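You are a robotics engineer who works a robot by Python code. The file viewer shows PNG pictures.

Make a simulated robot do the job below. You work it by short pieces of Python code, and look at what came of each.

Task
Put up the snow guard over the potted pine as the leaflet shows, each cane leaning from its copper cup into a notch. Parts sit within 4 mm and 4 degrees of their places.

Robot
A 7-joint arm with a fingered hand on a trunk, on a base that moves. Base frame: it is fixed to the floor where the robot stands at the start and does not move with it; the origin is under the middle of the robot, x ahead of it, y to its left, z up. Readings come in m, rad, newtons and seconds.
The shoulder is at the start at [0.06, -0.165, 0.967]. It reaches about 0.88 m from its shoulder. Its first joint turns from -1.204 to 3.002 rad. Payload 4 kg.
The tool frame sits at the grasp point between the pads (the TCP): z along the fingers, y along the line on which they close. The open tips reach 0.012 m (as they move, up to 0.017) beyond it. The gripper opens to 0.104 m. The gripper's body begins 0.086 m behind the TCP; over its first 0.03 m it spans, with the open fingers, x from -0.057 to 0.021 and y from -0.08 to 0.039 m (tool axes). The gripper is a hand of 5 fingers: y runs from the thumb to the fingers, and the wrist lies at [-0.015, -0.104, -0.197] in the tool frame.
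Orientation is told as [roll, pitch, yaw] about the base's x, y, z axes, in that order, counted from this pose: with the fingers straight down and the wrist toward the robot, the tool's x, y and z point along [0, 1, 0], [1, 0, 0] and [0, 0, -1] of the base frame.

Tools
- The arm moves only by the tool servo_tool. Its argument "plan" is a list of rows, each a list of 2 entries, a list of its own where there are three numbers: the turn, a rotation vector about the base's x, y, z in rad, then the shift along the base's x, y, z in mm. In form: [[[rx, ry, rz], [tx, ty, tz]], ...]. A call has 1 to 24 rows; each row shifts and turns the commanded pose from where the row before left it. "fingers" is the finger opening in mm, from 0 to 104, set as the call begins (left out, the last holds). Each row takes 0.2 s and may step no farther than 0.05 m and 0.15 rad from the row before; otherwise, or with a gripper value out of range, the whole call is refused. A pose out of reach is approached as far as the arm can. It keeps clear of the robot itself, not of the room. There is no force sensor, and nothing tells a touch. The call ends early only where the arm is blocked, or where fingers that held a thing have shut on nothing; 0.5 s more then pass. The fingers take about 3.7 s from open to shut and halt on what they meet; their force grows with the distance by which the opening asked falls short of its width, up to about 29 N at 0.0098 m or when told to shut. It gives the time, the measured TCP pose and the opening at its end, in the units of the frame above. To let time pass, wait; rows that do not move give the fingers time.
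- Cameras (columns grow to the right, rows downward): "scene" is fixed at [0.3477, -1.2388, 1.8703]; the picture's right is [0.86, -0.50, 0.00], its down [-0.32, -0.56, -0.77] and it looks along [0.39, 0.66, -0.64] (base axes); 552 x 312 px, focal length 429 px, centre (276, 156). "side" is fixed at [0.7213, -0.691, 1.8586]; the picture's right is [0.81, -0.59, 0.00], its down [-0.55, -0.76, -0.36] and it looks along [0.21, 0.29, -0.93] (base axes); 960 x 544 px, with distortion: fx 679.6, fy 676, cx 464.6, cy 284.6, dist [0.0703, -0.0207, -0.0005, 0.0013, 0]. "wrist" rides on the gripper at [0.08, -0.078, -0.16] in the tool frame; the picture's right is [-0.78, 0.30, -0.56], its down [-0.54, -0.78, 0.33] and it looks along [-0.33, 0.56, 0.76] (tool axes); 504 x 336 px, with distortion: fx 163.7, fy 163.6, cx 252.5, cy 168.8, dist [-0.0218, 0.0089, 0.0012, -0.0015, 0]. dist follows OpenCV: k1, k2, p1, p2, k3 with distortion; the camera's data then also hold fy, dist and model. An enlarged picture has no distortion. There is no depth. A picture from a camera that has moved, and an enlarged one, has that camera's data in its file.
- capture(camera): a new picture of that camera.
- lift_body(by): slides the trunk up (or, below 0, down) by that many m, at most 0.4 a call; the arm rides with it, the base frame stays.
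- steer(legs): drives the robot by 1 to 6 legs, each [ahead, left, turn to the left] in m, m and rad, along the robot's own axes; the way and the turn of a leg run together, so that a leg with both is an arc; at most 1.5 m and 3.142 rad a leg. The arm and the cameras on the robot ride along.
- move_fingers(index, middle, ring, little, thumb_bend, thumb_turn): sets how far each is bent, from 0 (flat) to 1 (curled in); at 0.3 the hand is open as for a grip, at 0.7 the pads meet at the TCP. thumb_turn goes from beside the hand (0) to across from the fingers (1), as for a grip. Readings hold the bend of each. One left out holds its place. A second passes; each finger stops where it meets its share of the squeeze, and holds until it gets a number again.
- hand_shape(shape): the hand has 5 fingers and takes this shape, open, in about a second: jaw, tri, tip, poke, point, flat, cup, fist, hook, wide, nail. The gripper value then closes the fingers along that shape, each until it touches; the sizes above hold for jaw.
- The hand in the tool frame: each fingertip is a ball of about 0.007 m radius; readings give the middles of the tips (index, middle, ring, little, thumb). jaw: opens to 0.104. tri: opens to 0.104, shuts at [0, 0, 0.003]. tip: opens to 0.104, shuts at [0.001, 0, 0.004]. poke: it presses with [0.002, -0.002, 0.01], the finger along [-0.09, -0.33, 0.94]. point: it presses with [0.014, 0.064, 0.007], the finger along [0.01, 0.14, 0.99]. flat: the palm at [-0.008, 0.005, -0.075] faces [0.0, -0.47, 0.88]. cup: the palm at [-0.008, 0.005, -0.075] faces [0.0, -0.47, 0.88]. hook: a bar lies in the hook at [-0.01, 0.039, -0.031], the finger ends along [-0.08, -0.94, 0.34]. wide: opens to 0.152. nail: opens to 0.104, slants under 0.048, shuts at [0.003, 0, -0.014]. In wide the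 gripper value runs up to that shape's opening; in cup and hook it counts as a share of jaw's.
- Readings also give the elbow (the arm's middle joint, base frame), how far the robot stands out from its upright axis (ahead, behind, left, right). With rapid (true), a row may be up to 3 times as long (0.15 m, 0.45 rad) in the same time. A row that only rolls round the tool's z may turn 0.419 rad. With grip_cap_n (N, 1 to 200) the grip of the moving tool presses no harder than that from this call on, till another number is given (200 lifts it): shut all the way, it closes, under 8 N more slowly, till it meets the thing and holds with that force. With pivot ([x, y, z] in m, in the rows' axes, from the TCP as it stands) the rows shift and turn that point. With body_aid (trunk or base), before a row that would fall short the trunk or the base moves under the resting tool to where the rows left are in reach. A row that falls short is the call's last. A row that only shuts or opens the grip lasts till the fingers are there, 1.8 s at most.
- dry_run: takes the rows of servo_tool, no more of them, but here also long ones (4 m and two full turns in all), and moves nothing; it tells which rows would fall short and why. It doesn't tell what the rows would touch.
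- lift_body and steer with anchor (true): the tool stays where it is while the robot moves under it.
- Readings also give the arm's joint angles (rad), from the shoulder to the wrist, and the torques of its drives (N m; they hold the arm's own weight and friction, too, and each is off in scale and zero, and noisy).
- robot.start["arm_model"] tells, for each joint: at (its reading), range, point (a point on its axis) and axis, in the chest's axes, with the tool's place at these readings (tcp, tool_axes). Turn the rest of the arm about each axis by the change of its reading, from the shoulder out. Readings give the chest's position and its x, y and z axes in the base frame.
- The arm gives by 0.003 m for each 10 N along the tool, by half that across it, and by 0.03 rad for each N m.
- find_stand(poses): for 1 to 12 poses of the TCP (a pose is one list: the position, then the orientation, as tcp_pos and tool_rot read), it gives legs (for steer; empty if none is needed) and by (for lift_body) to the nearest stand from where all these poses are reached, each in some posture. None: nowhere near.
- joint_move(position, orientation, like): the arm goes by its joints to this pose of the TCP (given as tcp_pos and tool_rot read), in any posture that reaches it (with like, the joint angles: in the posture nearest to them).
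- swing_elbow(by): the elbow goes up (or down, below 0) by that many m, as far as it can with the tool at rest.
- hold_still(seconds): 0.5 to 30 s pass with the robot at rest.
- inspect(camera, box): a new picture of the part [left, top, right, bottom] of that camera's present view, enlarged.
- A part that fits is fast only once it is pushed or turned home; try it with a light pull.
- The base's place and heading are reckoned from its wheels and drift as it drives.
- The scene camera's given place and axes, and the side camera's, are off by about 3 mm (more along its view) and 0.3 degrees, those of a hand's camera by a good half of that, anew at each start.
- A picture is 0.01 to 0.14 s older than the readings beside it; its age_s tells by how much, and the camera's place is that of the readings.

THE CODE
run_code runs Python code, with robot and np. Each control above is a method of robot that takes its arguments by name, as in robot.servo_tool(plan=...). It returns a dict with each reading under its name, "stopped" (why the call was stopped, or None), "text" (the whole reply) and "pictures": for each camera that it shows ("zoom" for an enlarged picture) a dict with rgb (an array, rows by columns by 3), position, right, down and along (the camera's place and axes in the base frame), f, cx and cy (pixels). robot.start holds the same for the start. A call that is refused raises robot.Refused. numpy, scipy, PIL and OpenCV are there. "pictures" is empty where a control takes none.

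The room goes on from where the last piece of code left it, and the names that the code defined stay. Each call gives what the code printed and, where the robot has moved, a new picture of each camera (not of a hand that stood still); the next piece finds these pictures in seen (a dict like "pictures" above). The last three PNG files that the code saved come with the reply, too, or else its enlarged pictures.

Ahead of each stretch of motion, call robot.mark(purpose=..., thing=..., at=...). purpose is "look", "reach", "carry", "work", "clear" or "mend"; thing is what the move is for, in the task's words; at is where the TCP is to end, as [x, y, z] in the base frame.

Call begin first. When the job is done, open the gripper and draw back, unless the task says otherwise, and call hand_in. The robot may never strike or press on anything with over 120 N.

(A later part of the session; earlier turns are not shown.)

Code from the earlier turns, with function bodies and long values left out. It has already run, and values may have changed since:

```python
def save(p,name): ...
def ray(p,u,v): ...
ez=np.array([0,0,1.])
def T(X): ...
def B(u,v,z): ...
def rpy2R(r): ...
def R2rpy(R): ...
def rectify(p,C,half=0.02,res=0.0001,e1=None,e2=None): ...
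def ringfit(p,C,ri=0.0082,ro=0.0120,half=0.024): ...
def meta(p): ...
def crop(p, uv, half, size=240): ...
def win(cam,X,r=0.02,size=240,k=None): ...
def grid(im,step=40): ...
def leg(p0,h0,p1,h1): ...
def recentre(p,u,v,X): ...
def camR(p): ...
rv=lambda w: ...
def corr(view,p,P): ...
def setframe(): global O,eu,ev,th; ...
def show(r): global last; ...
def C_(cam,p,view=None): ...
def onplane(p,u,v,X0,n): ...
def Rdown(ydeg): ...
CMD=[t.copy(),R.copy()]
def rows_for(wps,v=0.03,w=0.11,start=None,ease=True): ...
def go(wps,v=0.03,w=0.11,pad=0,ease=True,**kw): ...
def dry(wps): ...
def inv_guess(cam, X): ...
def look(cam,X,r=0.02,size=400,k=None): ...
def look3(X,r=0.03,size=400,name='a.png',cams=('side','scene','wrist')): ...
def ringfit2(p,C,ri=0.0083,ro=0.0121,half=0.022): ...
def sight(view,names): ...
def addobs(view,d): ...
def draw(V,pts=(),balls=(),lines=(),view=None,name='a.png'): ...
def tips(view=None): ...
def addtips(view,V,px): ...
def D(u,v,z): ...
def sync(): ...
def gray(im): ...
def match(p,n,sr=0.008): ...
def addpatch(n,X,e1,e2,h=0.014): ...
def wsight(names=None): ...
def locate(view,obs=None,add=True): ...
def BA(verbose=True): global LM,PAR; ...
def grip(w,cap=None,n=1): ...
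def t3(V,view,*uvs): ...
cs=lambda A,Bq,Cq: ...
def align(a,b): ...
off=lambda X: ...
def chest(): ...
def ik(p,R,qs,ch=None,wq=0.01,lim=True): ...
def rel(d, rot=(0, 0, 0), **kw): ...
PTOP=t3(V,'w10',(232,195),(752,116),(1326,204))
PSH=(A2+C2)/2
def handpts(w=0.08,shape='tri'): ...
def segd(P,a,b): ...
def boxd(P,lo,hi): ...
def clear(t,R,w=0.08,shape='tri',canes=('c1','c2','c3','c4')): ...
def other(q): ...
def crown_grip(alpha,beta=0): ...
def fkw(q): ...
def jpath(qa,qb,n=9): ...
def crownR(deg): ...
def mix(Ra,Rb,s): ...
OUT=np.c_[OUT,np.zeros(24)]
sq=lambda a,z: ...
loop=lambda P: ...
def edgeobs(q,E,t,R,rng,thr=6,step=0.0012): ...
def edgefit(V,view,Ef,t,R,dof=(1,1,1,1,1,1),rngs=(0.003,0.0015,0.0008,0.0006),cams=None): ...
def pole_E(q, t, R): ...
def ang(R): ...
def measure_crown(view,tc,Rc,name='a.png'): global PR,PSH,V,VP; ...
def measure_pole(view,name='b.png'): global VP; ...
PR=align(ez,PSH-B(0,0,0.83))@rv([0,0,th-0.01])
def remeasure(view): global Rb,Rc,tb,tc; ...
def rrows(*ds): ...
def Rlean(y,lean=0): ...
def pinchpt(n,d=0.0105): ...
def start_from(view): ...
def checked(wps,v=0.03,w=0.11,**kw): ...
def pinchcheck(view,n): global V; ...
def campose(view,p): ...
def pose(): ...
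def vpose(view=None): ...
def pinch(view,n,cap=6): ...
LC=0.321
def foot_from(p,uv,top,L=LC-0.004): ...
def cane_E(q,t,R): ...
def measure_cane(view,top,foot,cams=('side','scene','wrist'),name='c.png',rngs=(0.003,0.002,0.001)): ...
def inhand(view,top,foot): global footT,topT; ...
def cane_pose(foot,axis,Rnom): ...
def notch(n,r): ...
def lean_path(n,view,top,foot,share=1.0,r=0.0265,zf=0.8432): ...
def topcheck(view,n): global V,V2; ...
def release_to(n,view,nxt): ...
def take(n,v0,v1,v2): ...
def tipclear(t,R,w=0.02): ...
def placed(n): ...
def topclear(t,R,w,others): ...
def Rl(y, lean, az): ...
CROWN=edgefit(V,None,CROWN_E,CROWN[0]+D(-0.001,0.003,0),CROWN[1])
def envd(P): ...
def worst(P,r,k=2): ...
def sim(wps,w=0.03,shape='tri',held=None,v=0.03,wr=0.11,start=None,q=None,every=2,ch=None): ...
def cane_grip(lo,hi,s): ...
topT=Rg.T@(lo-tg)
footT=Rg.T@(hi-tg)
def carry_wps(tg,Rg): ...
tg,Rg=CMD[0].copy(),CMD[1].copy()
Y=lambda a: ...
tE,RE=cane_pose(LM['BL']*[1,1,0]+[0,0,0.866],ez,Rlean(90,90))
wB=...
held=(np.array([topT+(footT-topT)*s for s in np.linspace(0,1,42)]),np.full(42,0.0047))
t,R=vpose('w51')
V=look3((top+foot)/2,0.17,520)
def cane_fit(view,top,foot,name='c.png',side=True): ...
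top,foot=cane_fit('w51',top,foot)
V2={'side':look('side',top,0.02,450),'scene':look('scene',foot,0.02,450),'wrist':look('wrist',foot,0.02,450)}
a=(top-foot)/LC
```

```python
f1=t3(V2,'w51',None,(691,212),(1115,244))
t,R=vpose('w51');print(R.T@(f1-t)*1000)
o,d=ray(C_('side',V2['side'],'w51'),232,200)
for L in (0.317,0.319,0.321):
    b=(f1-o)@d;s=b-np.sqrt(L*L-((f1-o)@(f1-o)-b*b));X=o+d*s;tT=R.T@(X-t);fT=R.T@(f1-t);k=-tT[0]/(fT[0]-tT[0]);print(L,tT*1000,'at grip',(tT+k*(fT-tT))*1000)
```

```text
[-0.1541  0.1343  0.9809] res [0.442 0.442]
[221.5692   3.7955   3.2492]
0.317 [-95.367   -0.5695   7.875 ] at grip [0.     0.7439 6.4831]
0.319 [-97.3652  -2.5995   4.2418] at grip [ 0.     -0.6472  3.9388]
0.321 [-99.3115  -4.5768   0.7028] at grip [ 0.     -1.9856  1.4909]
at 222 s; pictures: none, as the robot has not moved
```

```python
footT=np.array([0.2216,0.0038,0.0032]);topT=np.array([-0.098,-0.0032,0.0032])
tE,RE=cane_pose(LM['BL']*[1,1,0]+[0,0,0.858],ez,Rlean(90,90))
wB2=[(B(-0.053,0.105,1.118),Rlean(90,75)),(tE+D(0.001,0.002,0.01),RE),(tE,RE)]
sim(wB2,w=0.01,held=held,v=0.02,wr=0.085,every=3)
checked(wB2,v=0.016,w=0.085,pad=2)
locate('w52',add=False)
t,R=vpose('w52');top,foot=t+R@topT,t+R@footT;print(T(foot))
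V=look3(LM['BL'],0.025,500);draw(V,[foot,LM['BL']],view='w52');
```

```text
0 [0.   0.13 1.14] [ 2.01  0.18 -2.05  1.35  1.15 -1.55  0.84]  [('crown', (69, 12)), ('BR', (81, 12))] | [('crown', (92, 1)), ('shelf', (94, 5))]
3 [-0.019  0.127  1.137] [ 1.99  0.06 -2.11  1.29  1.12 -1.63  0.81]  [('crown', (69, 12)), ('BR', (86, 12))] | [('shelf', (81, 5)), ('crown', (90, 1))]
6 [-0.044  0.113  1.125] [ 1.95 -0.11 -2.21  1.22  1.07 -1.75  0.77]  [('crown', (67, 12)), ('BR', (87, 13))] | [('pot', (74, 5)), ('crown', (81, 1))]
9 [-0.065  0.087  1.106] [ 1.88 -0.25 -2.32  1.2   1.04 -1.88  0.72]  [('crown', (58, 13)), ('pole', (80, 13))] | [('pot', (26, 5)), ('tree', (59, 5))]
12 [-0.074  0.072  1.08 ] [ 1.81 -0.32 -2.4   1.17  1.02 -1.93  0.71]  [('crown', (64, 13)), ('pole', (75, 13))] | [('pot', (-2, 5)), ('tree', (37, 5))]
t 225.6 stopped None tcp [0.6827, -0.4156, 1.0799] T [-0.0738  0.0737  1.0799] rot [-1.563, 0.027, 1.862] w 0.0042
 q [1.714, -0.243, -2.238, 1.162, 0.803, -2.021, 0.628] elbow [-0.0179 -0.1518  1.2641] tau [18.79, 1.34, 3.95, -3.22, -0.88, -0.8, -0.05]
 tips [[0.009, 0.0105, 0.004], [-0.009, 0.01, 0.0052], [-0.0251, -0.0043, -0.0646], [-0.0375, -0.006, -0.0715], [0.0001, -0.0101, 0.0037]] bend [0.68, 0.68, 1.0, 1.0, 0.69, 1.0]
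 extra {"joints allow a turn about the tool's z of": [0.349, -1.396]}
 err mm [-0.3549  1.8173  0.2699] deg [-0.4072  0.345   0.3124]
w52 corr mm/mrad [-1.179  -0.1107  0.2339  2.4726 -1.3952  1.5934] {'L00': 0.03, 'L01': 0.22, 'L02': 0.13, 'L03': 0.1, 'L04': 0.12, 'L05': 0.13, 'L06': 0.12, 'L07': 0.04, 'L08': 0.03, 'L09': 0.01, 'L10': 0.16, 'L11': 0.18, 'L12': 0.11, 'L13': 0.14, 'L14': 0.04, 'BL': 0.09, 'BR': 0.17}
[-0.0731  0.0713  0.8572]
at 226 s; pictures: scene, wrist, side, a.png
```

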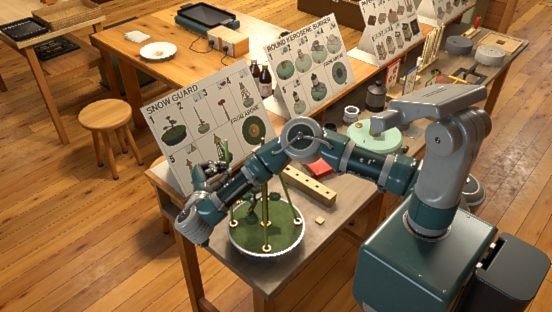

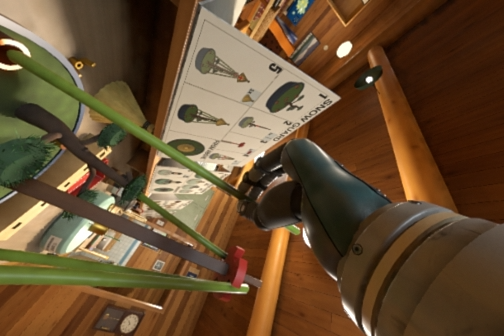

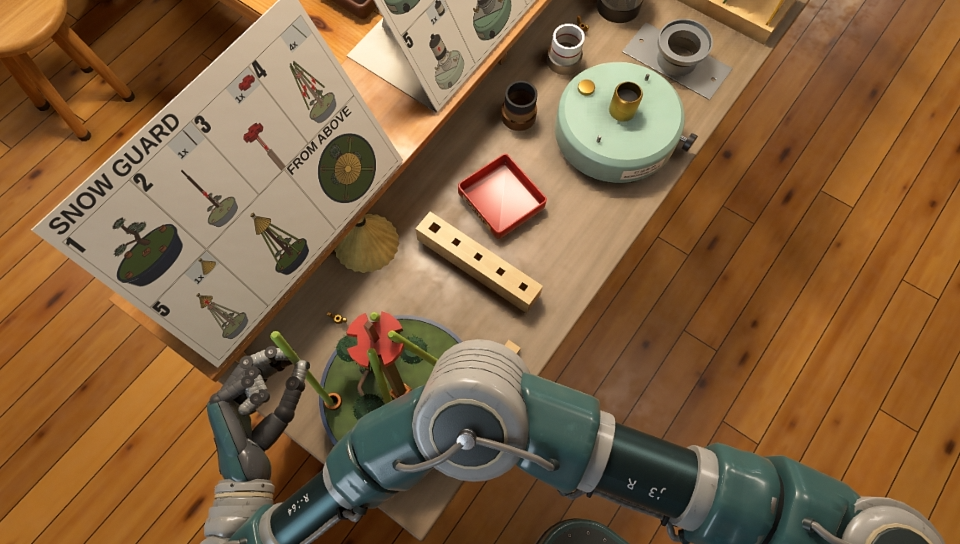

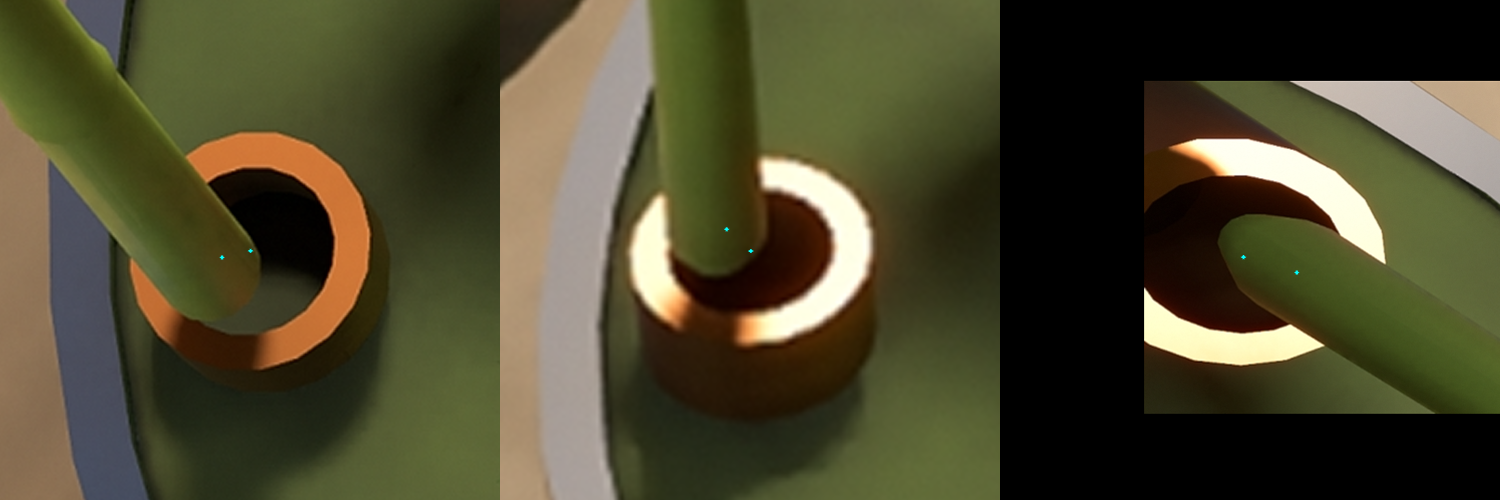

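```python
f1=t3(V,'w52',(221,285),(718,255),(1250,242));print(T(LM['BL']))
Vc={'side':look('side',(top+foot)/2,0.07,520),'scene':look('scene',top*0.1+foot*0.9,0.05,520),'wrist':look('wrist',top*0.3+foot*0.7,0.08,520)}
t,R=edgefit(Vc,'w52',cane_E,top,align(ez,top-f1),dof=(1,1,0,1,1,0),rngs=(0.002,0.0015,0.001));a=R[:,2];top=t;foot=t-a*0.3197
print(T(top),T(foot));draw(Vc,[top,foot],lines=[(top,foot)],view='w52',name='c.png');inhand('w52',top,foot)
V=look3(LM['BL'],0.025,500);draw(V,[foot,f1],view='w52');
```

```text
[-0.0753  0.0702  0.8555] res [0.2429 0.2763 0.1698]
[-0.0707  0.0708  0.8522]
  fit {'side': (285, 459, 0.16), 'scene': (47, 105, 0.29), 'wrist': (143, 245, 0.21)}
[-0.0671  0.0741  1.1768] [-0.0754  0.0703  0.8573]
 in hand [-98.0799  -1.0109   6.9521] [221.5398   2.8697   0.93  ]
at 226 s; pictures: c.png, a.png
```

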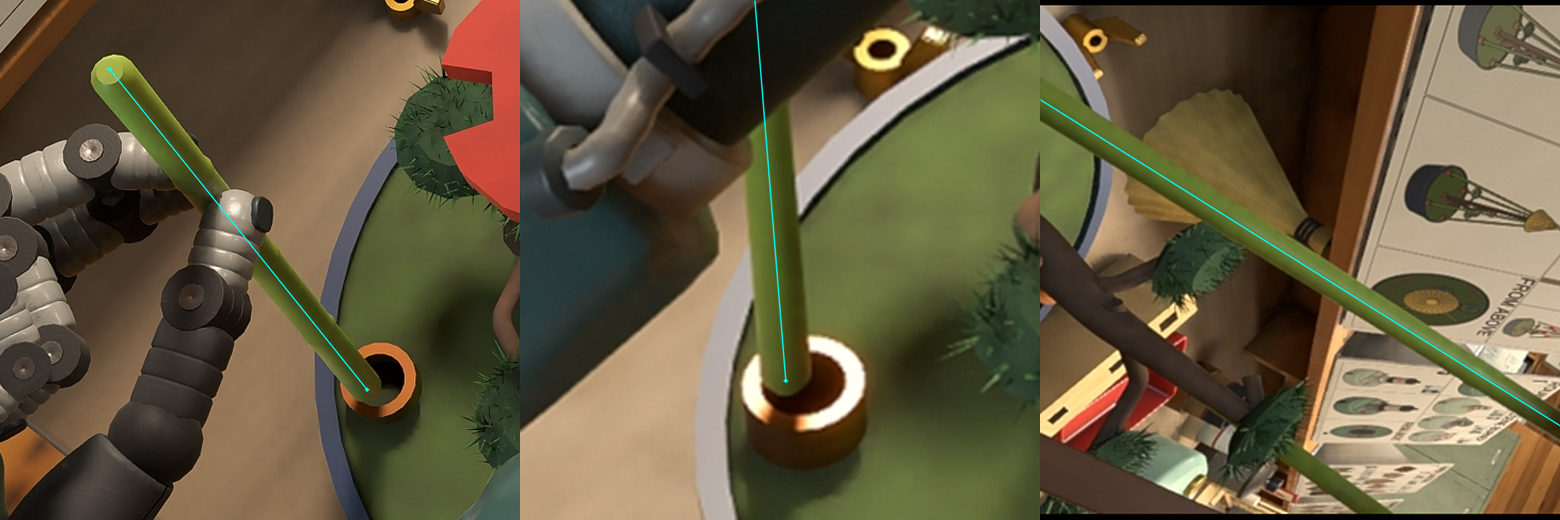

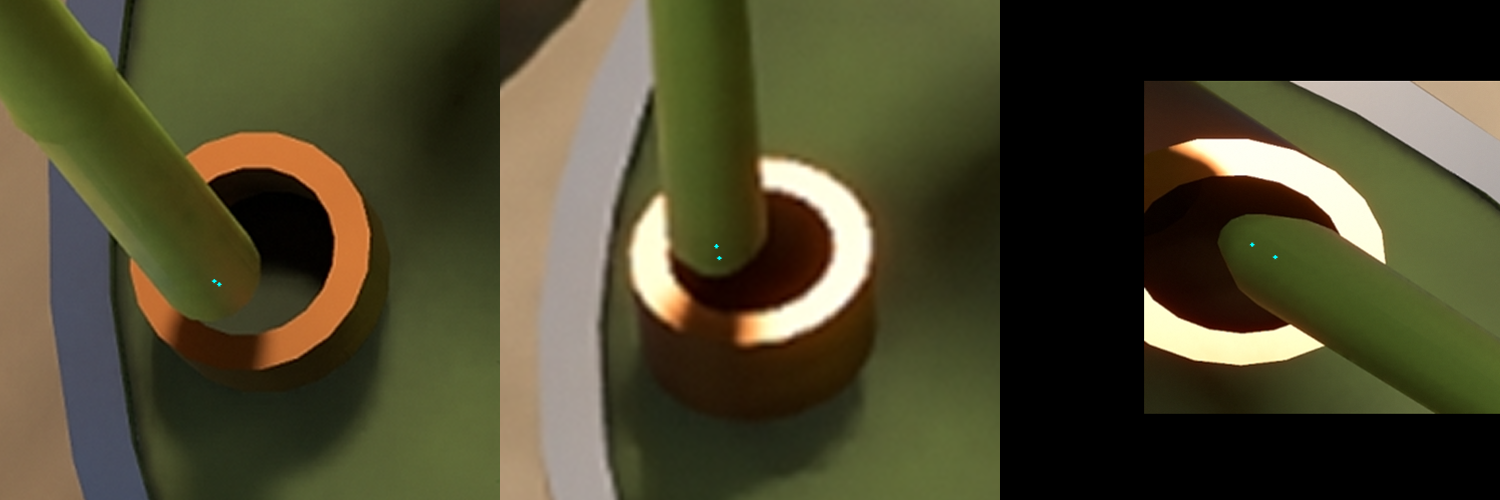

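```python
foot=f1;top=foot+(top-foot)/np.linalg.norm(top-foot)*LC;inhand('w52',top,foot)
start_from('w52');d=(LM['BL']-foot)*[1,1,0];p0=CMD[0].copy()
robot.mark(purpose='carry',thing='cane',at=(p0+d-[0,0,0.009]).tolist())
rows=[[[0,0,0],(x*1000).tolist()] for x in (d*0.5,d*0.5,-ez*0.002,-ez*0.003,-ez*0.0025,-ez*0.0015)]
print(robot.dry_run(plan=rows)['text'][:30])
show(robot.servo_tool(plan=rows))
locate('w53',add=False)
t,R=vpose('w53');top,foot=t+R@topT,t+R@footT;print(T(foot))
V=look3(LM['BL'],0.025,500);draw(V,[foot],view='w53');
Vc={'side':look('side',(top+foot)/2,0.07,520),'scene':look('scene',top*0.1+foot*0.9,0.05,520),'wrist':look('wrist',top*0.3+foot*0.7,0.08,520)}
t,R=edgefit(Vc,'w53',cane_E,top,align(ez,top-foot),dof=(1,1,0,1,1,0),rngs=(0.002,0.0015,0.001));a=R[:,2];top=t;foot=t-a*LC
print(T(top),T(foot));draw(Vc,[top,foot],lines=[(top,foot)],view='w53',name='c.png');inhand('w53',top,foot)
```

```text
in hand [-97.6042  -1.0053   6.9434] [223.3195   2.7926   1.061 ]
every row is in reach
fingerti
t 227.0 stopped None tcp [0.689, -0.415, 1.0704] T [-0.0676  0.0725  1.0704] rot [-1.565, 0.027, 1.862] w 0.0042
 q [1.7, -0.23, -2.243, 1.173, 0.792, -2.021, 0.644] elbow [-0.0155 -0.1496  1.2592] tau [18.97, 0.64, 3.88, -3.34, -0.87, -0.74, -0.06]
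 tips [[0.009, 0.0105, 0.004], [-0.009, 0.01, 0.0052], [-0.0251, -0.0043, -0.0646], [-0.0375, -0.006, -0.0715], [0.0001, -0.0101, 0.0037]] bend [0.68, 0.68, 1.0, 1.0, 0.69, 1.0]
 extra {"joints allow a turn about the tool's z of": [0.349, -1.396]}
w53 corr mm/mrad [-0.4958  0.1107  0.091   2.5179  0.1382  0.8359] {'L00': 0.03, 'L01': 0.2, 'L02': 0.13, 'L03': 0.11, 'L04': 0.12, 'L05': 0.12, 'L06': 0.14, 'L07': 0.03, 'L08': 0.02, 'L09': 0.01, 'L10': 0.23, 'L11': 0.13, 'L12': 0.11, 'L13': 0.1, 'L14': 0.04, 'BL': 0.06, 'BR': 0.17}
[-0.0697  0.0696  0.8472]
  fit {'side': (268, 466, 0.2), 'scene': (52, 102, 0.25), 'wrist': (133, 229, 0.19)}
[-0.0615  0.0738  1.1681] [-0.0699  0.0696  0.8472]
 in hand [-97.6089  -0.8459   7.0794] [223.3098   2.7775   0.8327]
at 227 s; pictures: scene, wrist, side, a.png, c.png
```

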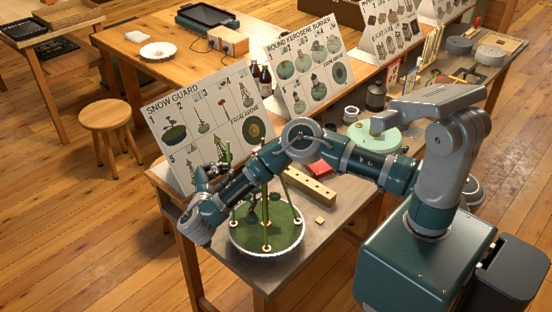

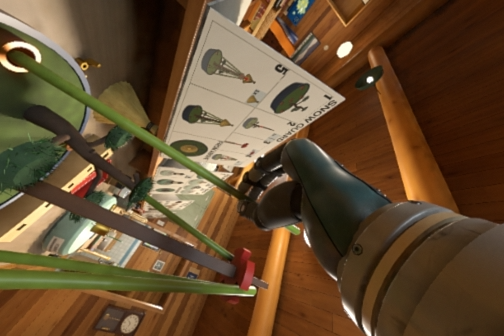

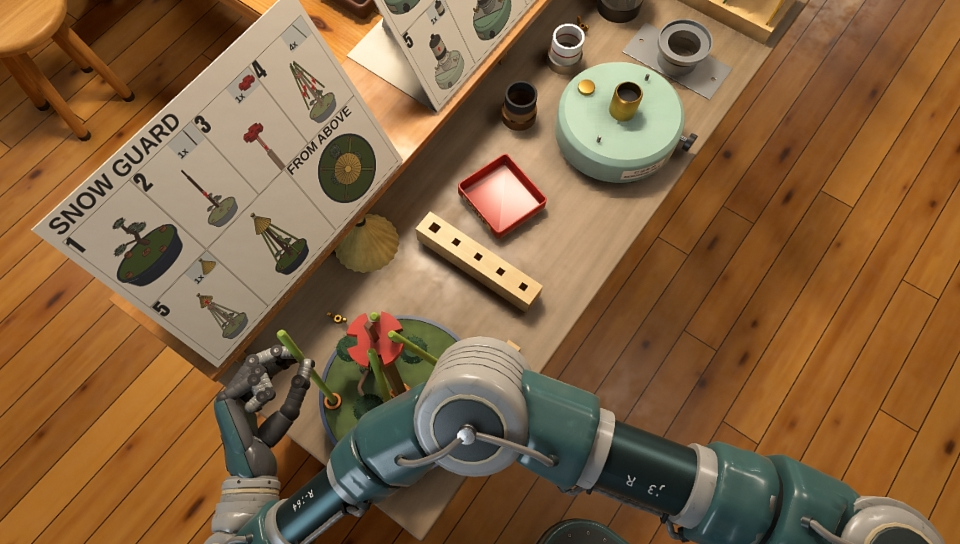

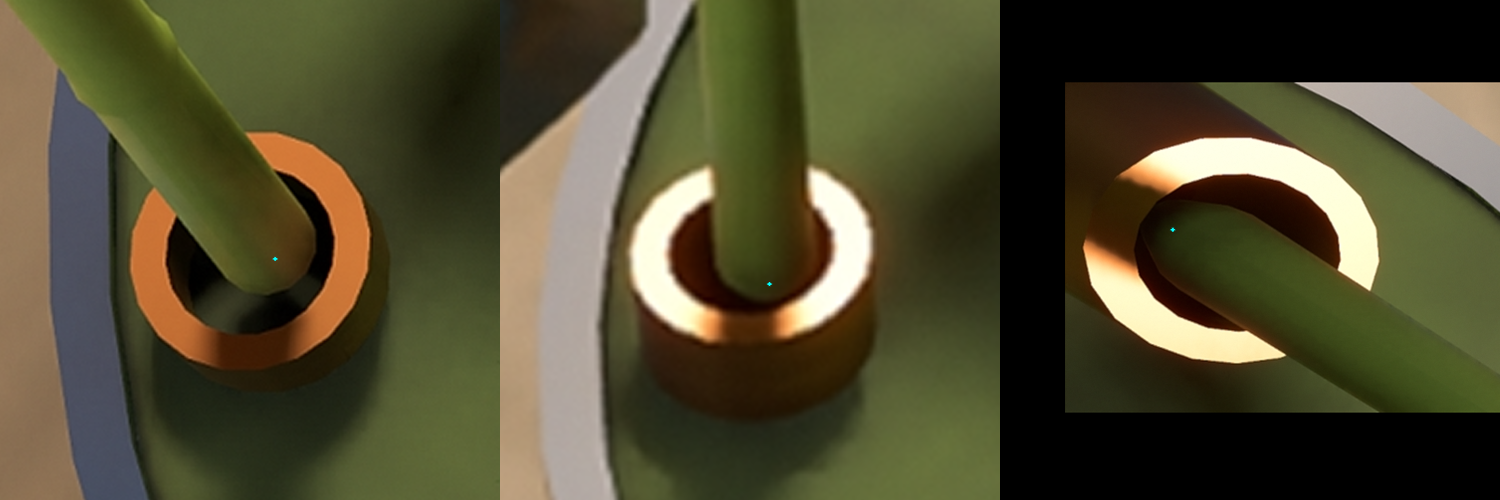

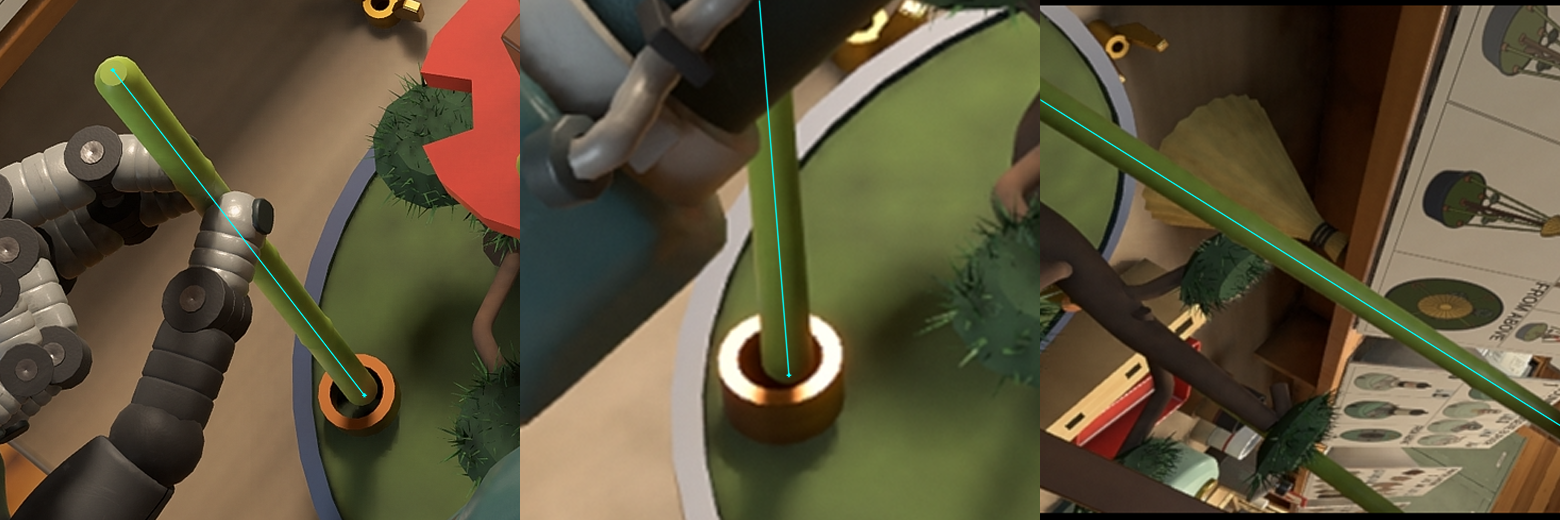

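```python
print(T(CROWN[0]));CR0=CROWN;CROWN=measure_crown('w53',*CROWN)
start_from('w53');wL=lean_path('BL','w53',top,foot,1.0,r=0.0265,zf=0.8438)
held=(np.array([topT+(footT-topT)*s for s in np.linspace(0,1,42)]),np.full(42,0.0047))
sim(wL,w=0.024,held=held,v=0.008,wr=0.04,every=2);dry(wL)
print(OUT[:12]*1000)
```

```text
[-0.002   0.0019  1.1321]
  fit {'side': (204, 220, 0.05), 'scene': (61, 76, 0.06), 'wrist': (58, 77, 0.07)}
crown top [-0.0027  0.0006  1.1324] lean u,v -0.57 0.21 yaw 176.51 hole bottom [-0.0025  0.0006  1.1204]
0 [-0.069  0.072  1.071] [ 1.71 -0.24 -2.26  1.17  0.82 -2.01  0.66]  [('crown', (63, 13)), ('pole', (67, 13))] | [('pot', (-5, 5)), ('tree', (39, 5))]
2 [-0.065  0.067  1.069] [ 1.74 -0.24 -2.29  1.22  0.86 -2.01  0.73]  [('crown', (59, 13)), ('pole', (60, 13))] | [('pot', (-5, 5)), ('tree', (38, 4))]
4 [-0.056  0.055  1.066] [ 1.78 -0.23 -2.32  1.3   0.93 -2.01  0.87]  [('pole', (47, 13)), ('FL', (54, 13))] | [('pot', (-5, 5)), ('crown', (30, 0))]
6 [-0.047  0.044  1.064] [ 1.82 -0.22 -2.35  1.38  0.99 -2.01  1.  ]  [('pole', (33, 13)), ('FL', (41, 13))] | [('pot', (-5, 5)), ('crown', (11, 0))]
8 [-0.04   0.035  1.062] [ 1.85 -0.21 -2.37  1.44  1.03 -2.01  1.1 ]  [('pole', (23, 13)), ('FL', (30, 12))] | [('pot', (-5, 5)), ('crown', (-4, 0))]
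9 [-0.038  0.033  1.061] [ 1.86 -0.21 -2.38  1.45  1.04 -2.01  1.12]  [('pole', (21, 13)), ('FL', (28, 12))] | [('crown', (-5, 0)), ('pot', (-5, 5))]
every row is in reach
fingertips at the last pose, as now bent (base frame): [[0.729, -0.432, 1.052], [0.734, -0.433, 1.07], [0.674, -0.469, 1.094], [0.671, -0.474, 1.106], [0.735, -0.452, 1.058]]
[[ 31.7   -6.9    0.  ]
 [ 31.7    6.9    0.  ]
 [ 28.25  15.45   0.  ]
 [ 17.75   9.4    0.  ]
 [  9.4   17.75   0.  ]
 [ 15.45  28.25   0.  ]
 [  6.9   31.7    0.  ]
 [ -6.9   31.7    0.  ]
 [-15.45  28.25   0.  ]
 [ -9.4   17.75   0.  ]
 [-17.75   9.4    0.  ]
 [-28.25  15.45   0.  ]]
at 227 s; pictures: scene, wrist, side, a.png
```

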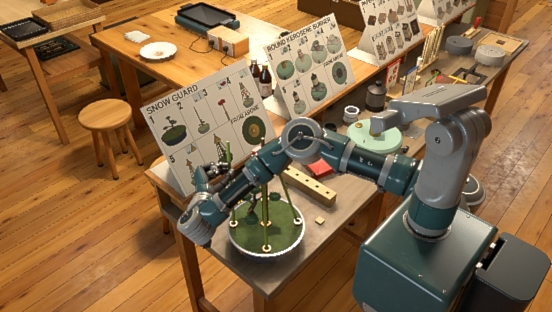

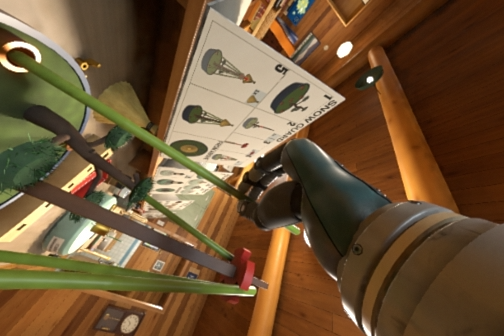

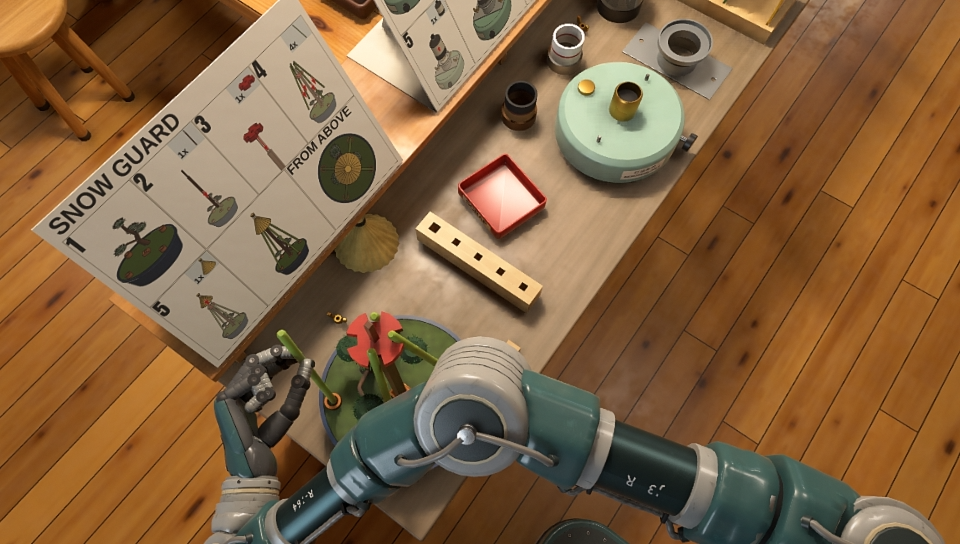

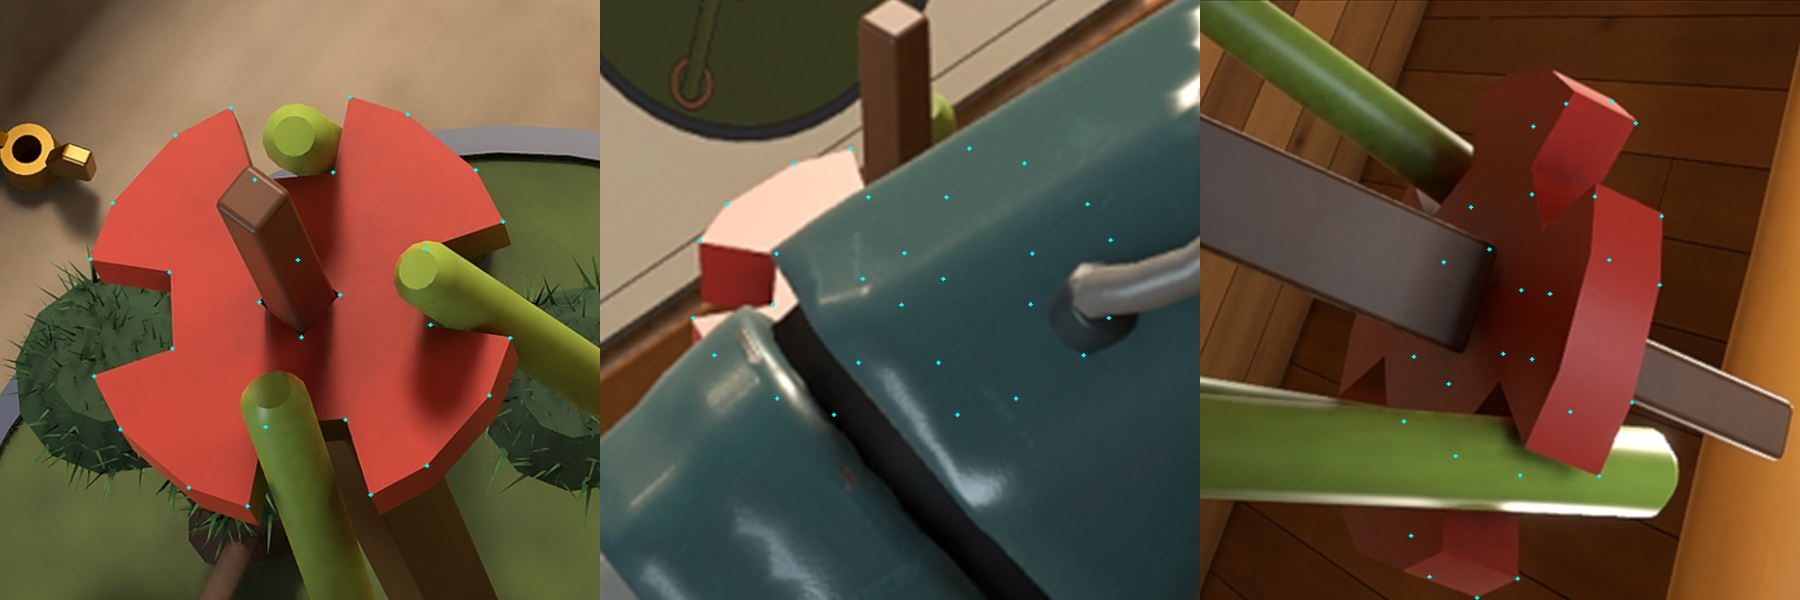

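```python
robot.mark(purpose='carry',thing='cane',at=wL[-1][0].tolist())
checked(wL,v=0.008,w=0.04)
locate('w54',add=False)
t,R=vpose('w54');top,foot=t+R@topT,t+R@footT;print(T(top),T(foot))
CROWN=measure_crown('w54',*CROWN)
V2=look3(LM['BL'],0.025,450);draw(V2,[foot],view='w54',name='b.png');draw(V,[top],view='w54');
```

```text
t 229.2 stopped None tcp [0.7297, -0.441, 1.061] T [-0.0358  0.0361  1.061 ] rot [-1.419, -0.161, 1.847] w 0.0037
 q [1.843, -0.202, -2.365, 1.452, 1.012, -2.023, 1.11] elbow [-0.0045 -0.1569  1.3033] tau [17.8, 2.44, 4.06, -2.94, -0.61, -1.06, -0.11]
 tips [[0.009, 0.0105, 0.004], [-0.009, 0.01, 0.0052], [-0.0251, -0.0043, -0.0646], [-0.0375, -0.006, -0.0715], [0.0001, -0.0101, 0.0037]] bend [0.68, 0.68, 1.0, 1.0, 0.68, 1.0]
 extra {"joints allow a turn about the tool's z of": [0.175, -2.269]}
 err mm [ 1.3864  3.6417 -0.1339] deg [-0.0033 -0.3101  0.1395]
w54 corr mm/mrad [-0.6488 -0.4261  1.1767  1.572   0.0932  1.6594] {'L00': 0.12, 'L01': 0.14, 'L02': 0.09, 'L03': 0.1, 'L04': 0.02, 'L05': 0.1, 'L06': 0.12, 'L07': 0.07, 'L08': 0.04, 'L09': 0.1, 'L10': 0.2, 'L11': 0.11, 'L12': 0.08, 'L13': 0.18, 'L14': 0.15, 'BL': 0.06, 'BR': 0.28}
[-0.0163  0.017   1.155 ] [-0.0702  0.0731  0.8436]
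  fit {'side': (195, 209, 0.05), 'scene': (53, 62, 0.06), 'wrist': (53, 61, 0.03)}
crown top [-0.0027  0.0006  1.1324] lean u,v -0.76 0.15 yaw 176.51 hole bottom [-0.0025  0.0006  1.1204]
at 229 s; pictures: scene, wrist, side, b.png, a.png
```

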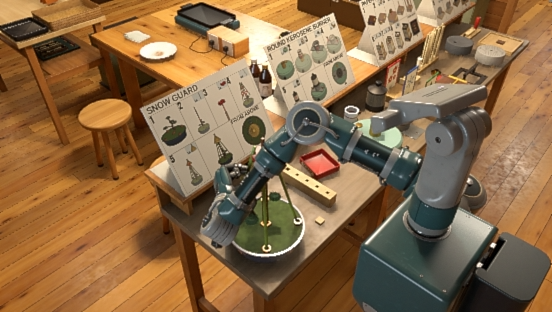

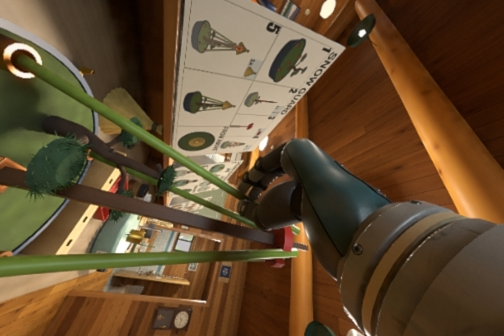

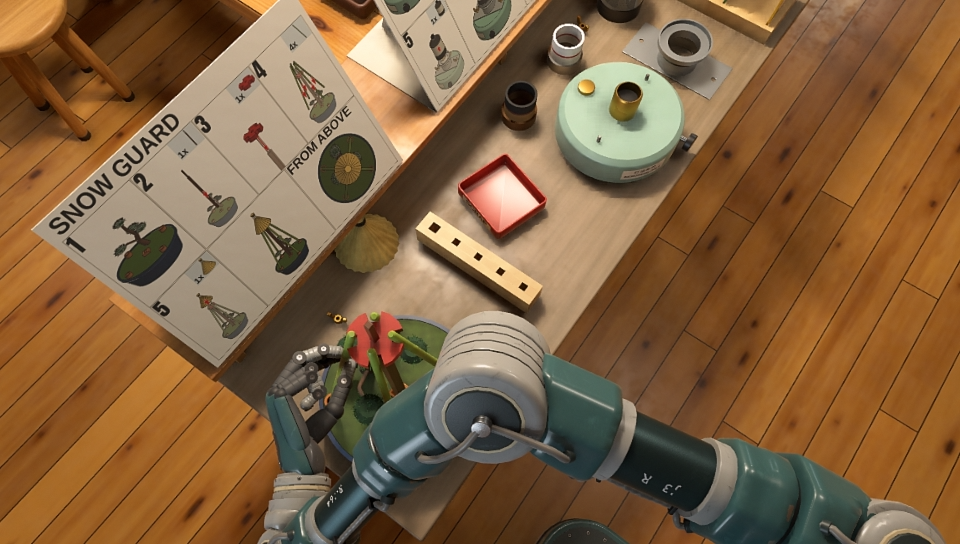

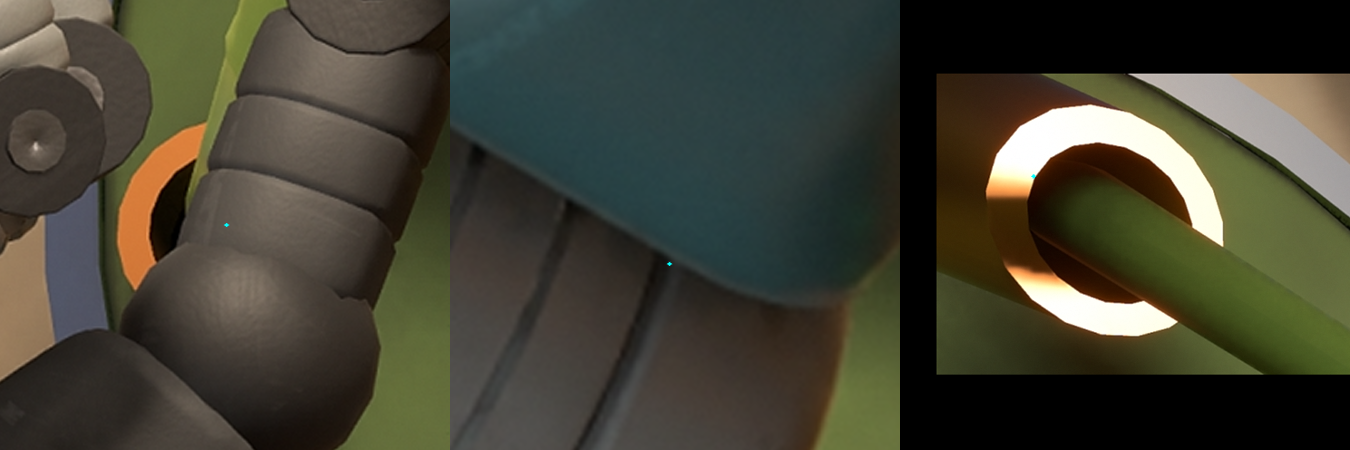

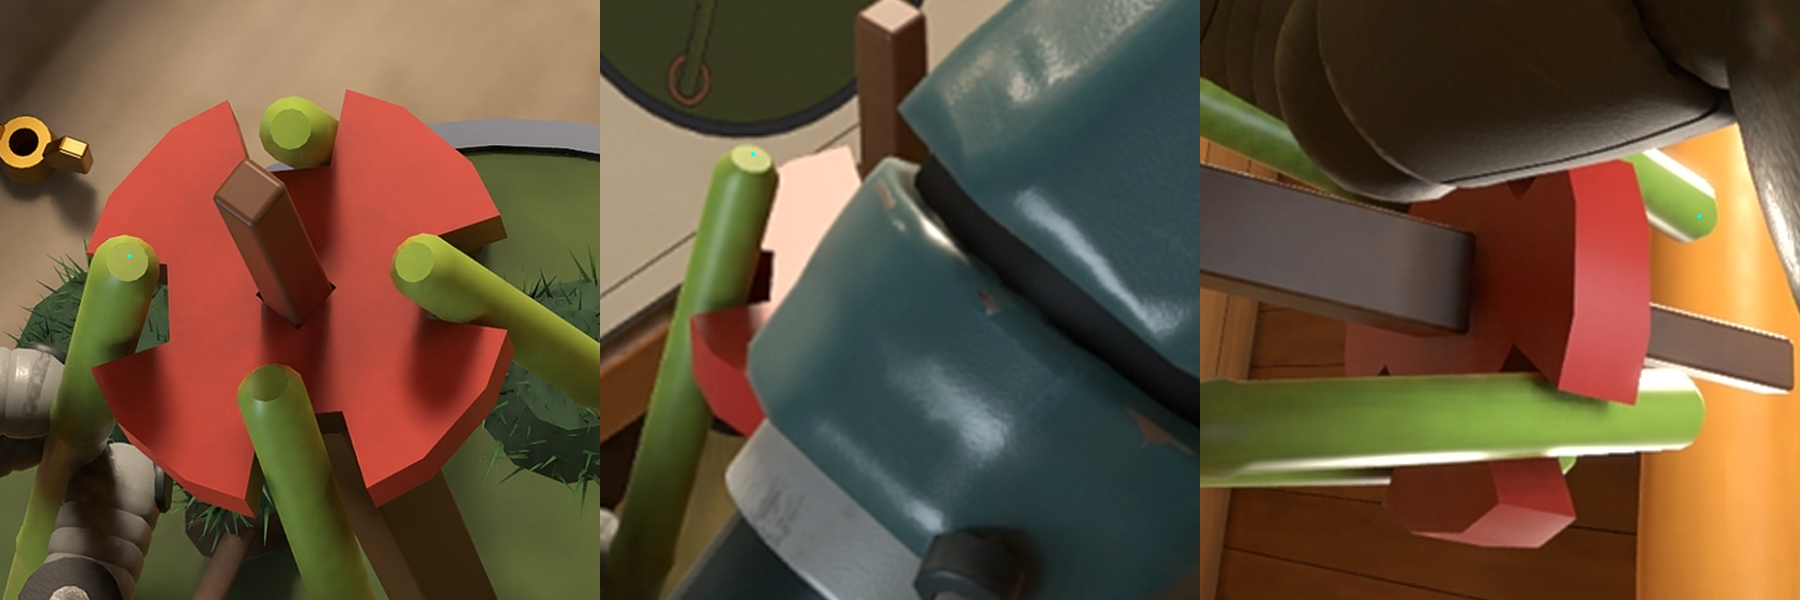

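```python
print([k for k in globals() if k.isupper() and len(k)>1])
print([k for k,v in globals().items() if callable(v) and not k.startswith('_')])
print(T(PSH),ang(PR),T(PTOP))
for n in ('BL','BR','FL','FR'):print(n,T(LM[n]))
print({k:T(v).round(4) for k,v in LM.items() if not k.startswith('L')})
r=robot.inspect(camera='side',box=[170,200,330,350]);save(r['pictures']['zoom']['rgb'],'a.png')
r=robot.inspect(camera='side',box=[240,200,320,280]);save(r['pictures']['zoom']['rgb'],'b.png')
r=robot.inspect(camera='side',box=[305,125,390,210]);save(r['pictures']['zoom']['rgb'],'c.png')
```

```text
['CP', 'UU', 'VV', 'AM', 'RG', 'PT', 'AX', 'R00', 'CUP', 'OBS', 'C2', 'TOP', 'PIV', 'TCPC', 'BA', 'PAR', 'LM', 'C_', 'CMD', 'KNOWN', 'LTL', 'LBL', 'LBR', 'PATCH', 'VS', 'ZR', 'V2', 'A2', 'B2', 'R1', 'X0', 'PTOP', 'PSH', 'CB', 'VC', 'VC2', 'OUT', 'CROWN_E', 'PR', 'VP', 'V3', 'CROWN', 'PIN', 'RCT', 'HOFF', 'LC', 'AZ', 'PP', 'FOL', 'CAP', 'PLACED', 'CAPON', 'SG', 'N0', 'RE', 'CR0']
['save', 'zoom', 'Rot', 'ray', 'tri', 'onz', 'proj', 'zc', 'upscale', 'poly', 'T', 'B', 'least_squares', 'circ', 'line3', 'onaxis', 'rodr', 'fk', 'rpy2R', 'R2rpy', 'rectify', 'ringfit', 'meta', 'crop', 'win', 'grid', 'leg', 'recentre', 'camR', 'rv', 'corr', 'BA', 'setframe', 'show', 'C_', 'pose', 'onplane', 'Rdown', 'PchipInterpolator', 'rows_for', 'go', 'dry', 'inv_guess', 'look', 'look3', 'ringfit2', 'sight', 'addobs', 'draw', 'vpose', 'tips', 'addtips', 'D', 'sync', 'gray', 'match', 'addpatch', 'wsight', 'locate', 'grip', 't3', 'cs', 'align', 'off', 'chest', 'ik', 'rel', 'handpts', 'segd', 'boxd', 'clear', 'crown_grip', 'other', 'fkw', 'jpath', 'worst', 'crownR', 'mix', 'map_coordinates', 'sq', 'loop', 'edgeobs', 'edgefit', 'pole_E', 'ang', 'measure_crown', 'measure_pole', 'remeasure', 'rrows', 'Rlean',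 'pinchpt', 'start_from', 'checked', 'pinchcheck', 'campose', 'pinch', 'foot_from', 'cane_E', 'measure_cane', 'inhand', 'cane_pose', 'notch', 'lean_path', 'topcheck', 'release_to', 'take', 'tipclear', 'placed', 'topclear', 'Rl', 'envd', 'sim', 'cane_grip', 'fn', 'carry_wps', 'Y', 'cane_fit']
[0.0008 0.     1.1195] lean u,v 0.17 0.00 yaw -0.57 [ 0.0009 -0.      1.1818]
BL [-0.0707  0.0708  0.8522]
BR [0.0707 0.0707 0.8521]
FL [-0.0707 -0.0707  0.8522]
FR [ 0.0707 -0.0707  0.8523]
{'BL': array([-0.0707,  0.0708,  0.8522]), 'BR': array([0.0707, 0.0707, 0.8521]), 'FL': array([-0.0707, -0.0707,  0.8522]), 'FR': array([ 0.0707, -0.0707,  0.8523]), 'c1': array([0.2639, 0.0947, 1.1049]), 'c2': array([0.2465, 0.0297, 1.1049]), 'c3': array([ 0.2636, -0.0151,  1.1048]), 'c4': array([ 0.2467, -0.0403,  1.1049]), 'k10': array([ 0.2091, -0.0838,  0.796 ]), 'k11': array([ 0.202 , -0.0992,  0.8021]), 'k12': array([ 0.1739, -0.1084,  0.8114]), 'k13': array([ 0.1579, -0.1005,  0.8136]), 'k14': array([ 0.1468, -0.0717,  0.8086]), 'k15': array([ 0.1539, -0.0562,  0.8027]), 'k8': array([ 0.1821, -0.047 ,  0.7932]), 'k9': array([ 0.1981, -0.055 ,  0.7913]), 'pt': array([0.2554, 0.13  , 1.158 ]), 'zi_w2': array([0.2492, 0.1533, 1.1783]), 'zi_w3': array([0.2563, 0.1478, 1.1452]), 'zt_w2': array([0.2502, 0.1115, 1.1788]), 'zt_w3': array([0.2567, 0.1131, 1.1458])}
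at 229 s; pictures: a.png, b.png, c.png
```

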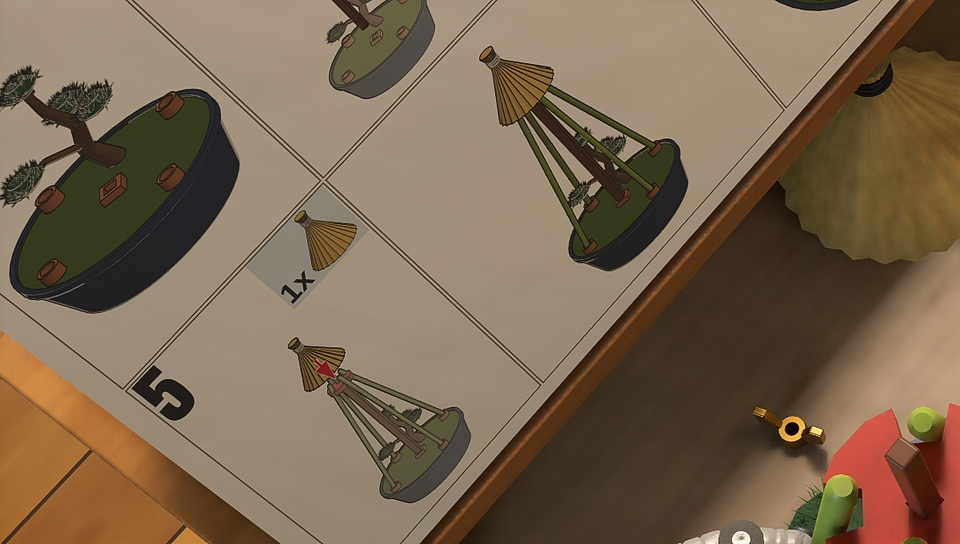

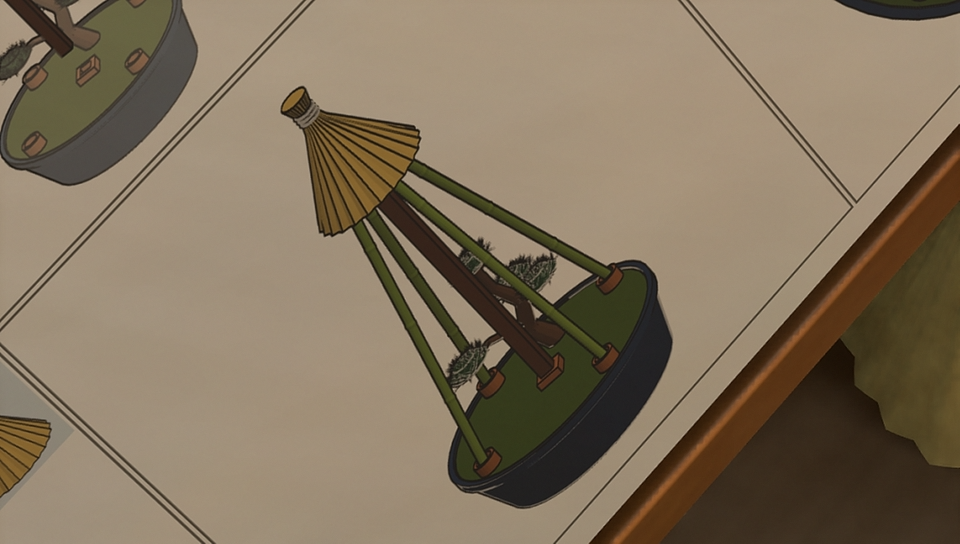

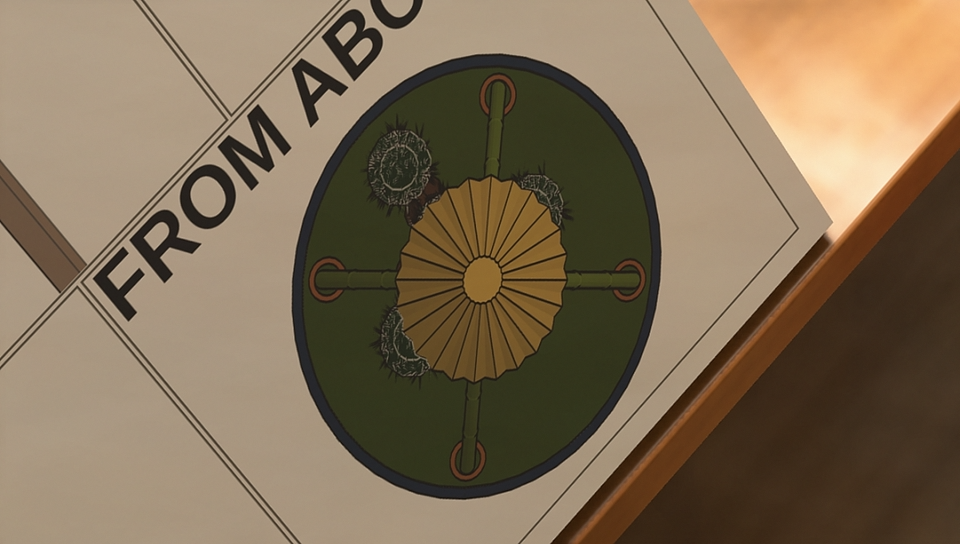

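```python
PSH0,PR0=PSH.copy(),PR.copy()
PSH=CROWN[0]-CROWN[1][:,2]*0.0125;PR=align(ez,PSH-B(0,0,0.83))@PR
VP={c:look(c,PSH+[0,0,0.02],0.05,520) for c in ('side','scene','wrist')}
PSH,PR=edgefit(VP,'w54',pole_E,PSH,PR);print(T(PSH),ang(PR))
Vc={'side':look('side',top*0.8+foot*0.2,0.04,520),'scene':look('scene',top*0.85+foot*0.15,0.05,520),'wrist':look('wrist',top*0.3+foot*0.7,0.08,520)}
t,R=edgefit(Vc,'w54',cane_E,top,align(ez,top-foot),dof=(1,1,0,1,1,0),rngs=(0.002,0.0015,0.001));a=R[:,2];top2=t;foot2=t-a*LC
print(T(top2),T(foot2));draw(Vc,[top2,foot2],lines=[(top2,foot2)],view='w54',name='c.png');
```

```text
  fit {'side': (3, 3, 0.05), 'scene': (3, 4, 0.04), 'wrist': (2, 4, 0.15)}
[-0.0004  0.0034  1.1863] lean u,v -0.63 2.09 yaw 4.69
  fit {'side': (93, 207, 0.36), 'scene': (55, 118, 0.28), 'wrist': (162, 245, 0.16)}
[-0.015   0.0179  1.155 ] [-0.0813  0.0671  0.8448]
at 229 s; pictures: c.png
```

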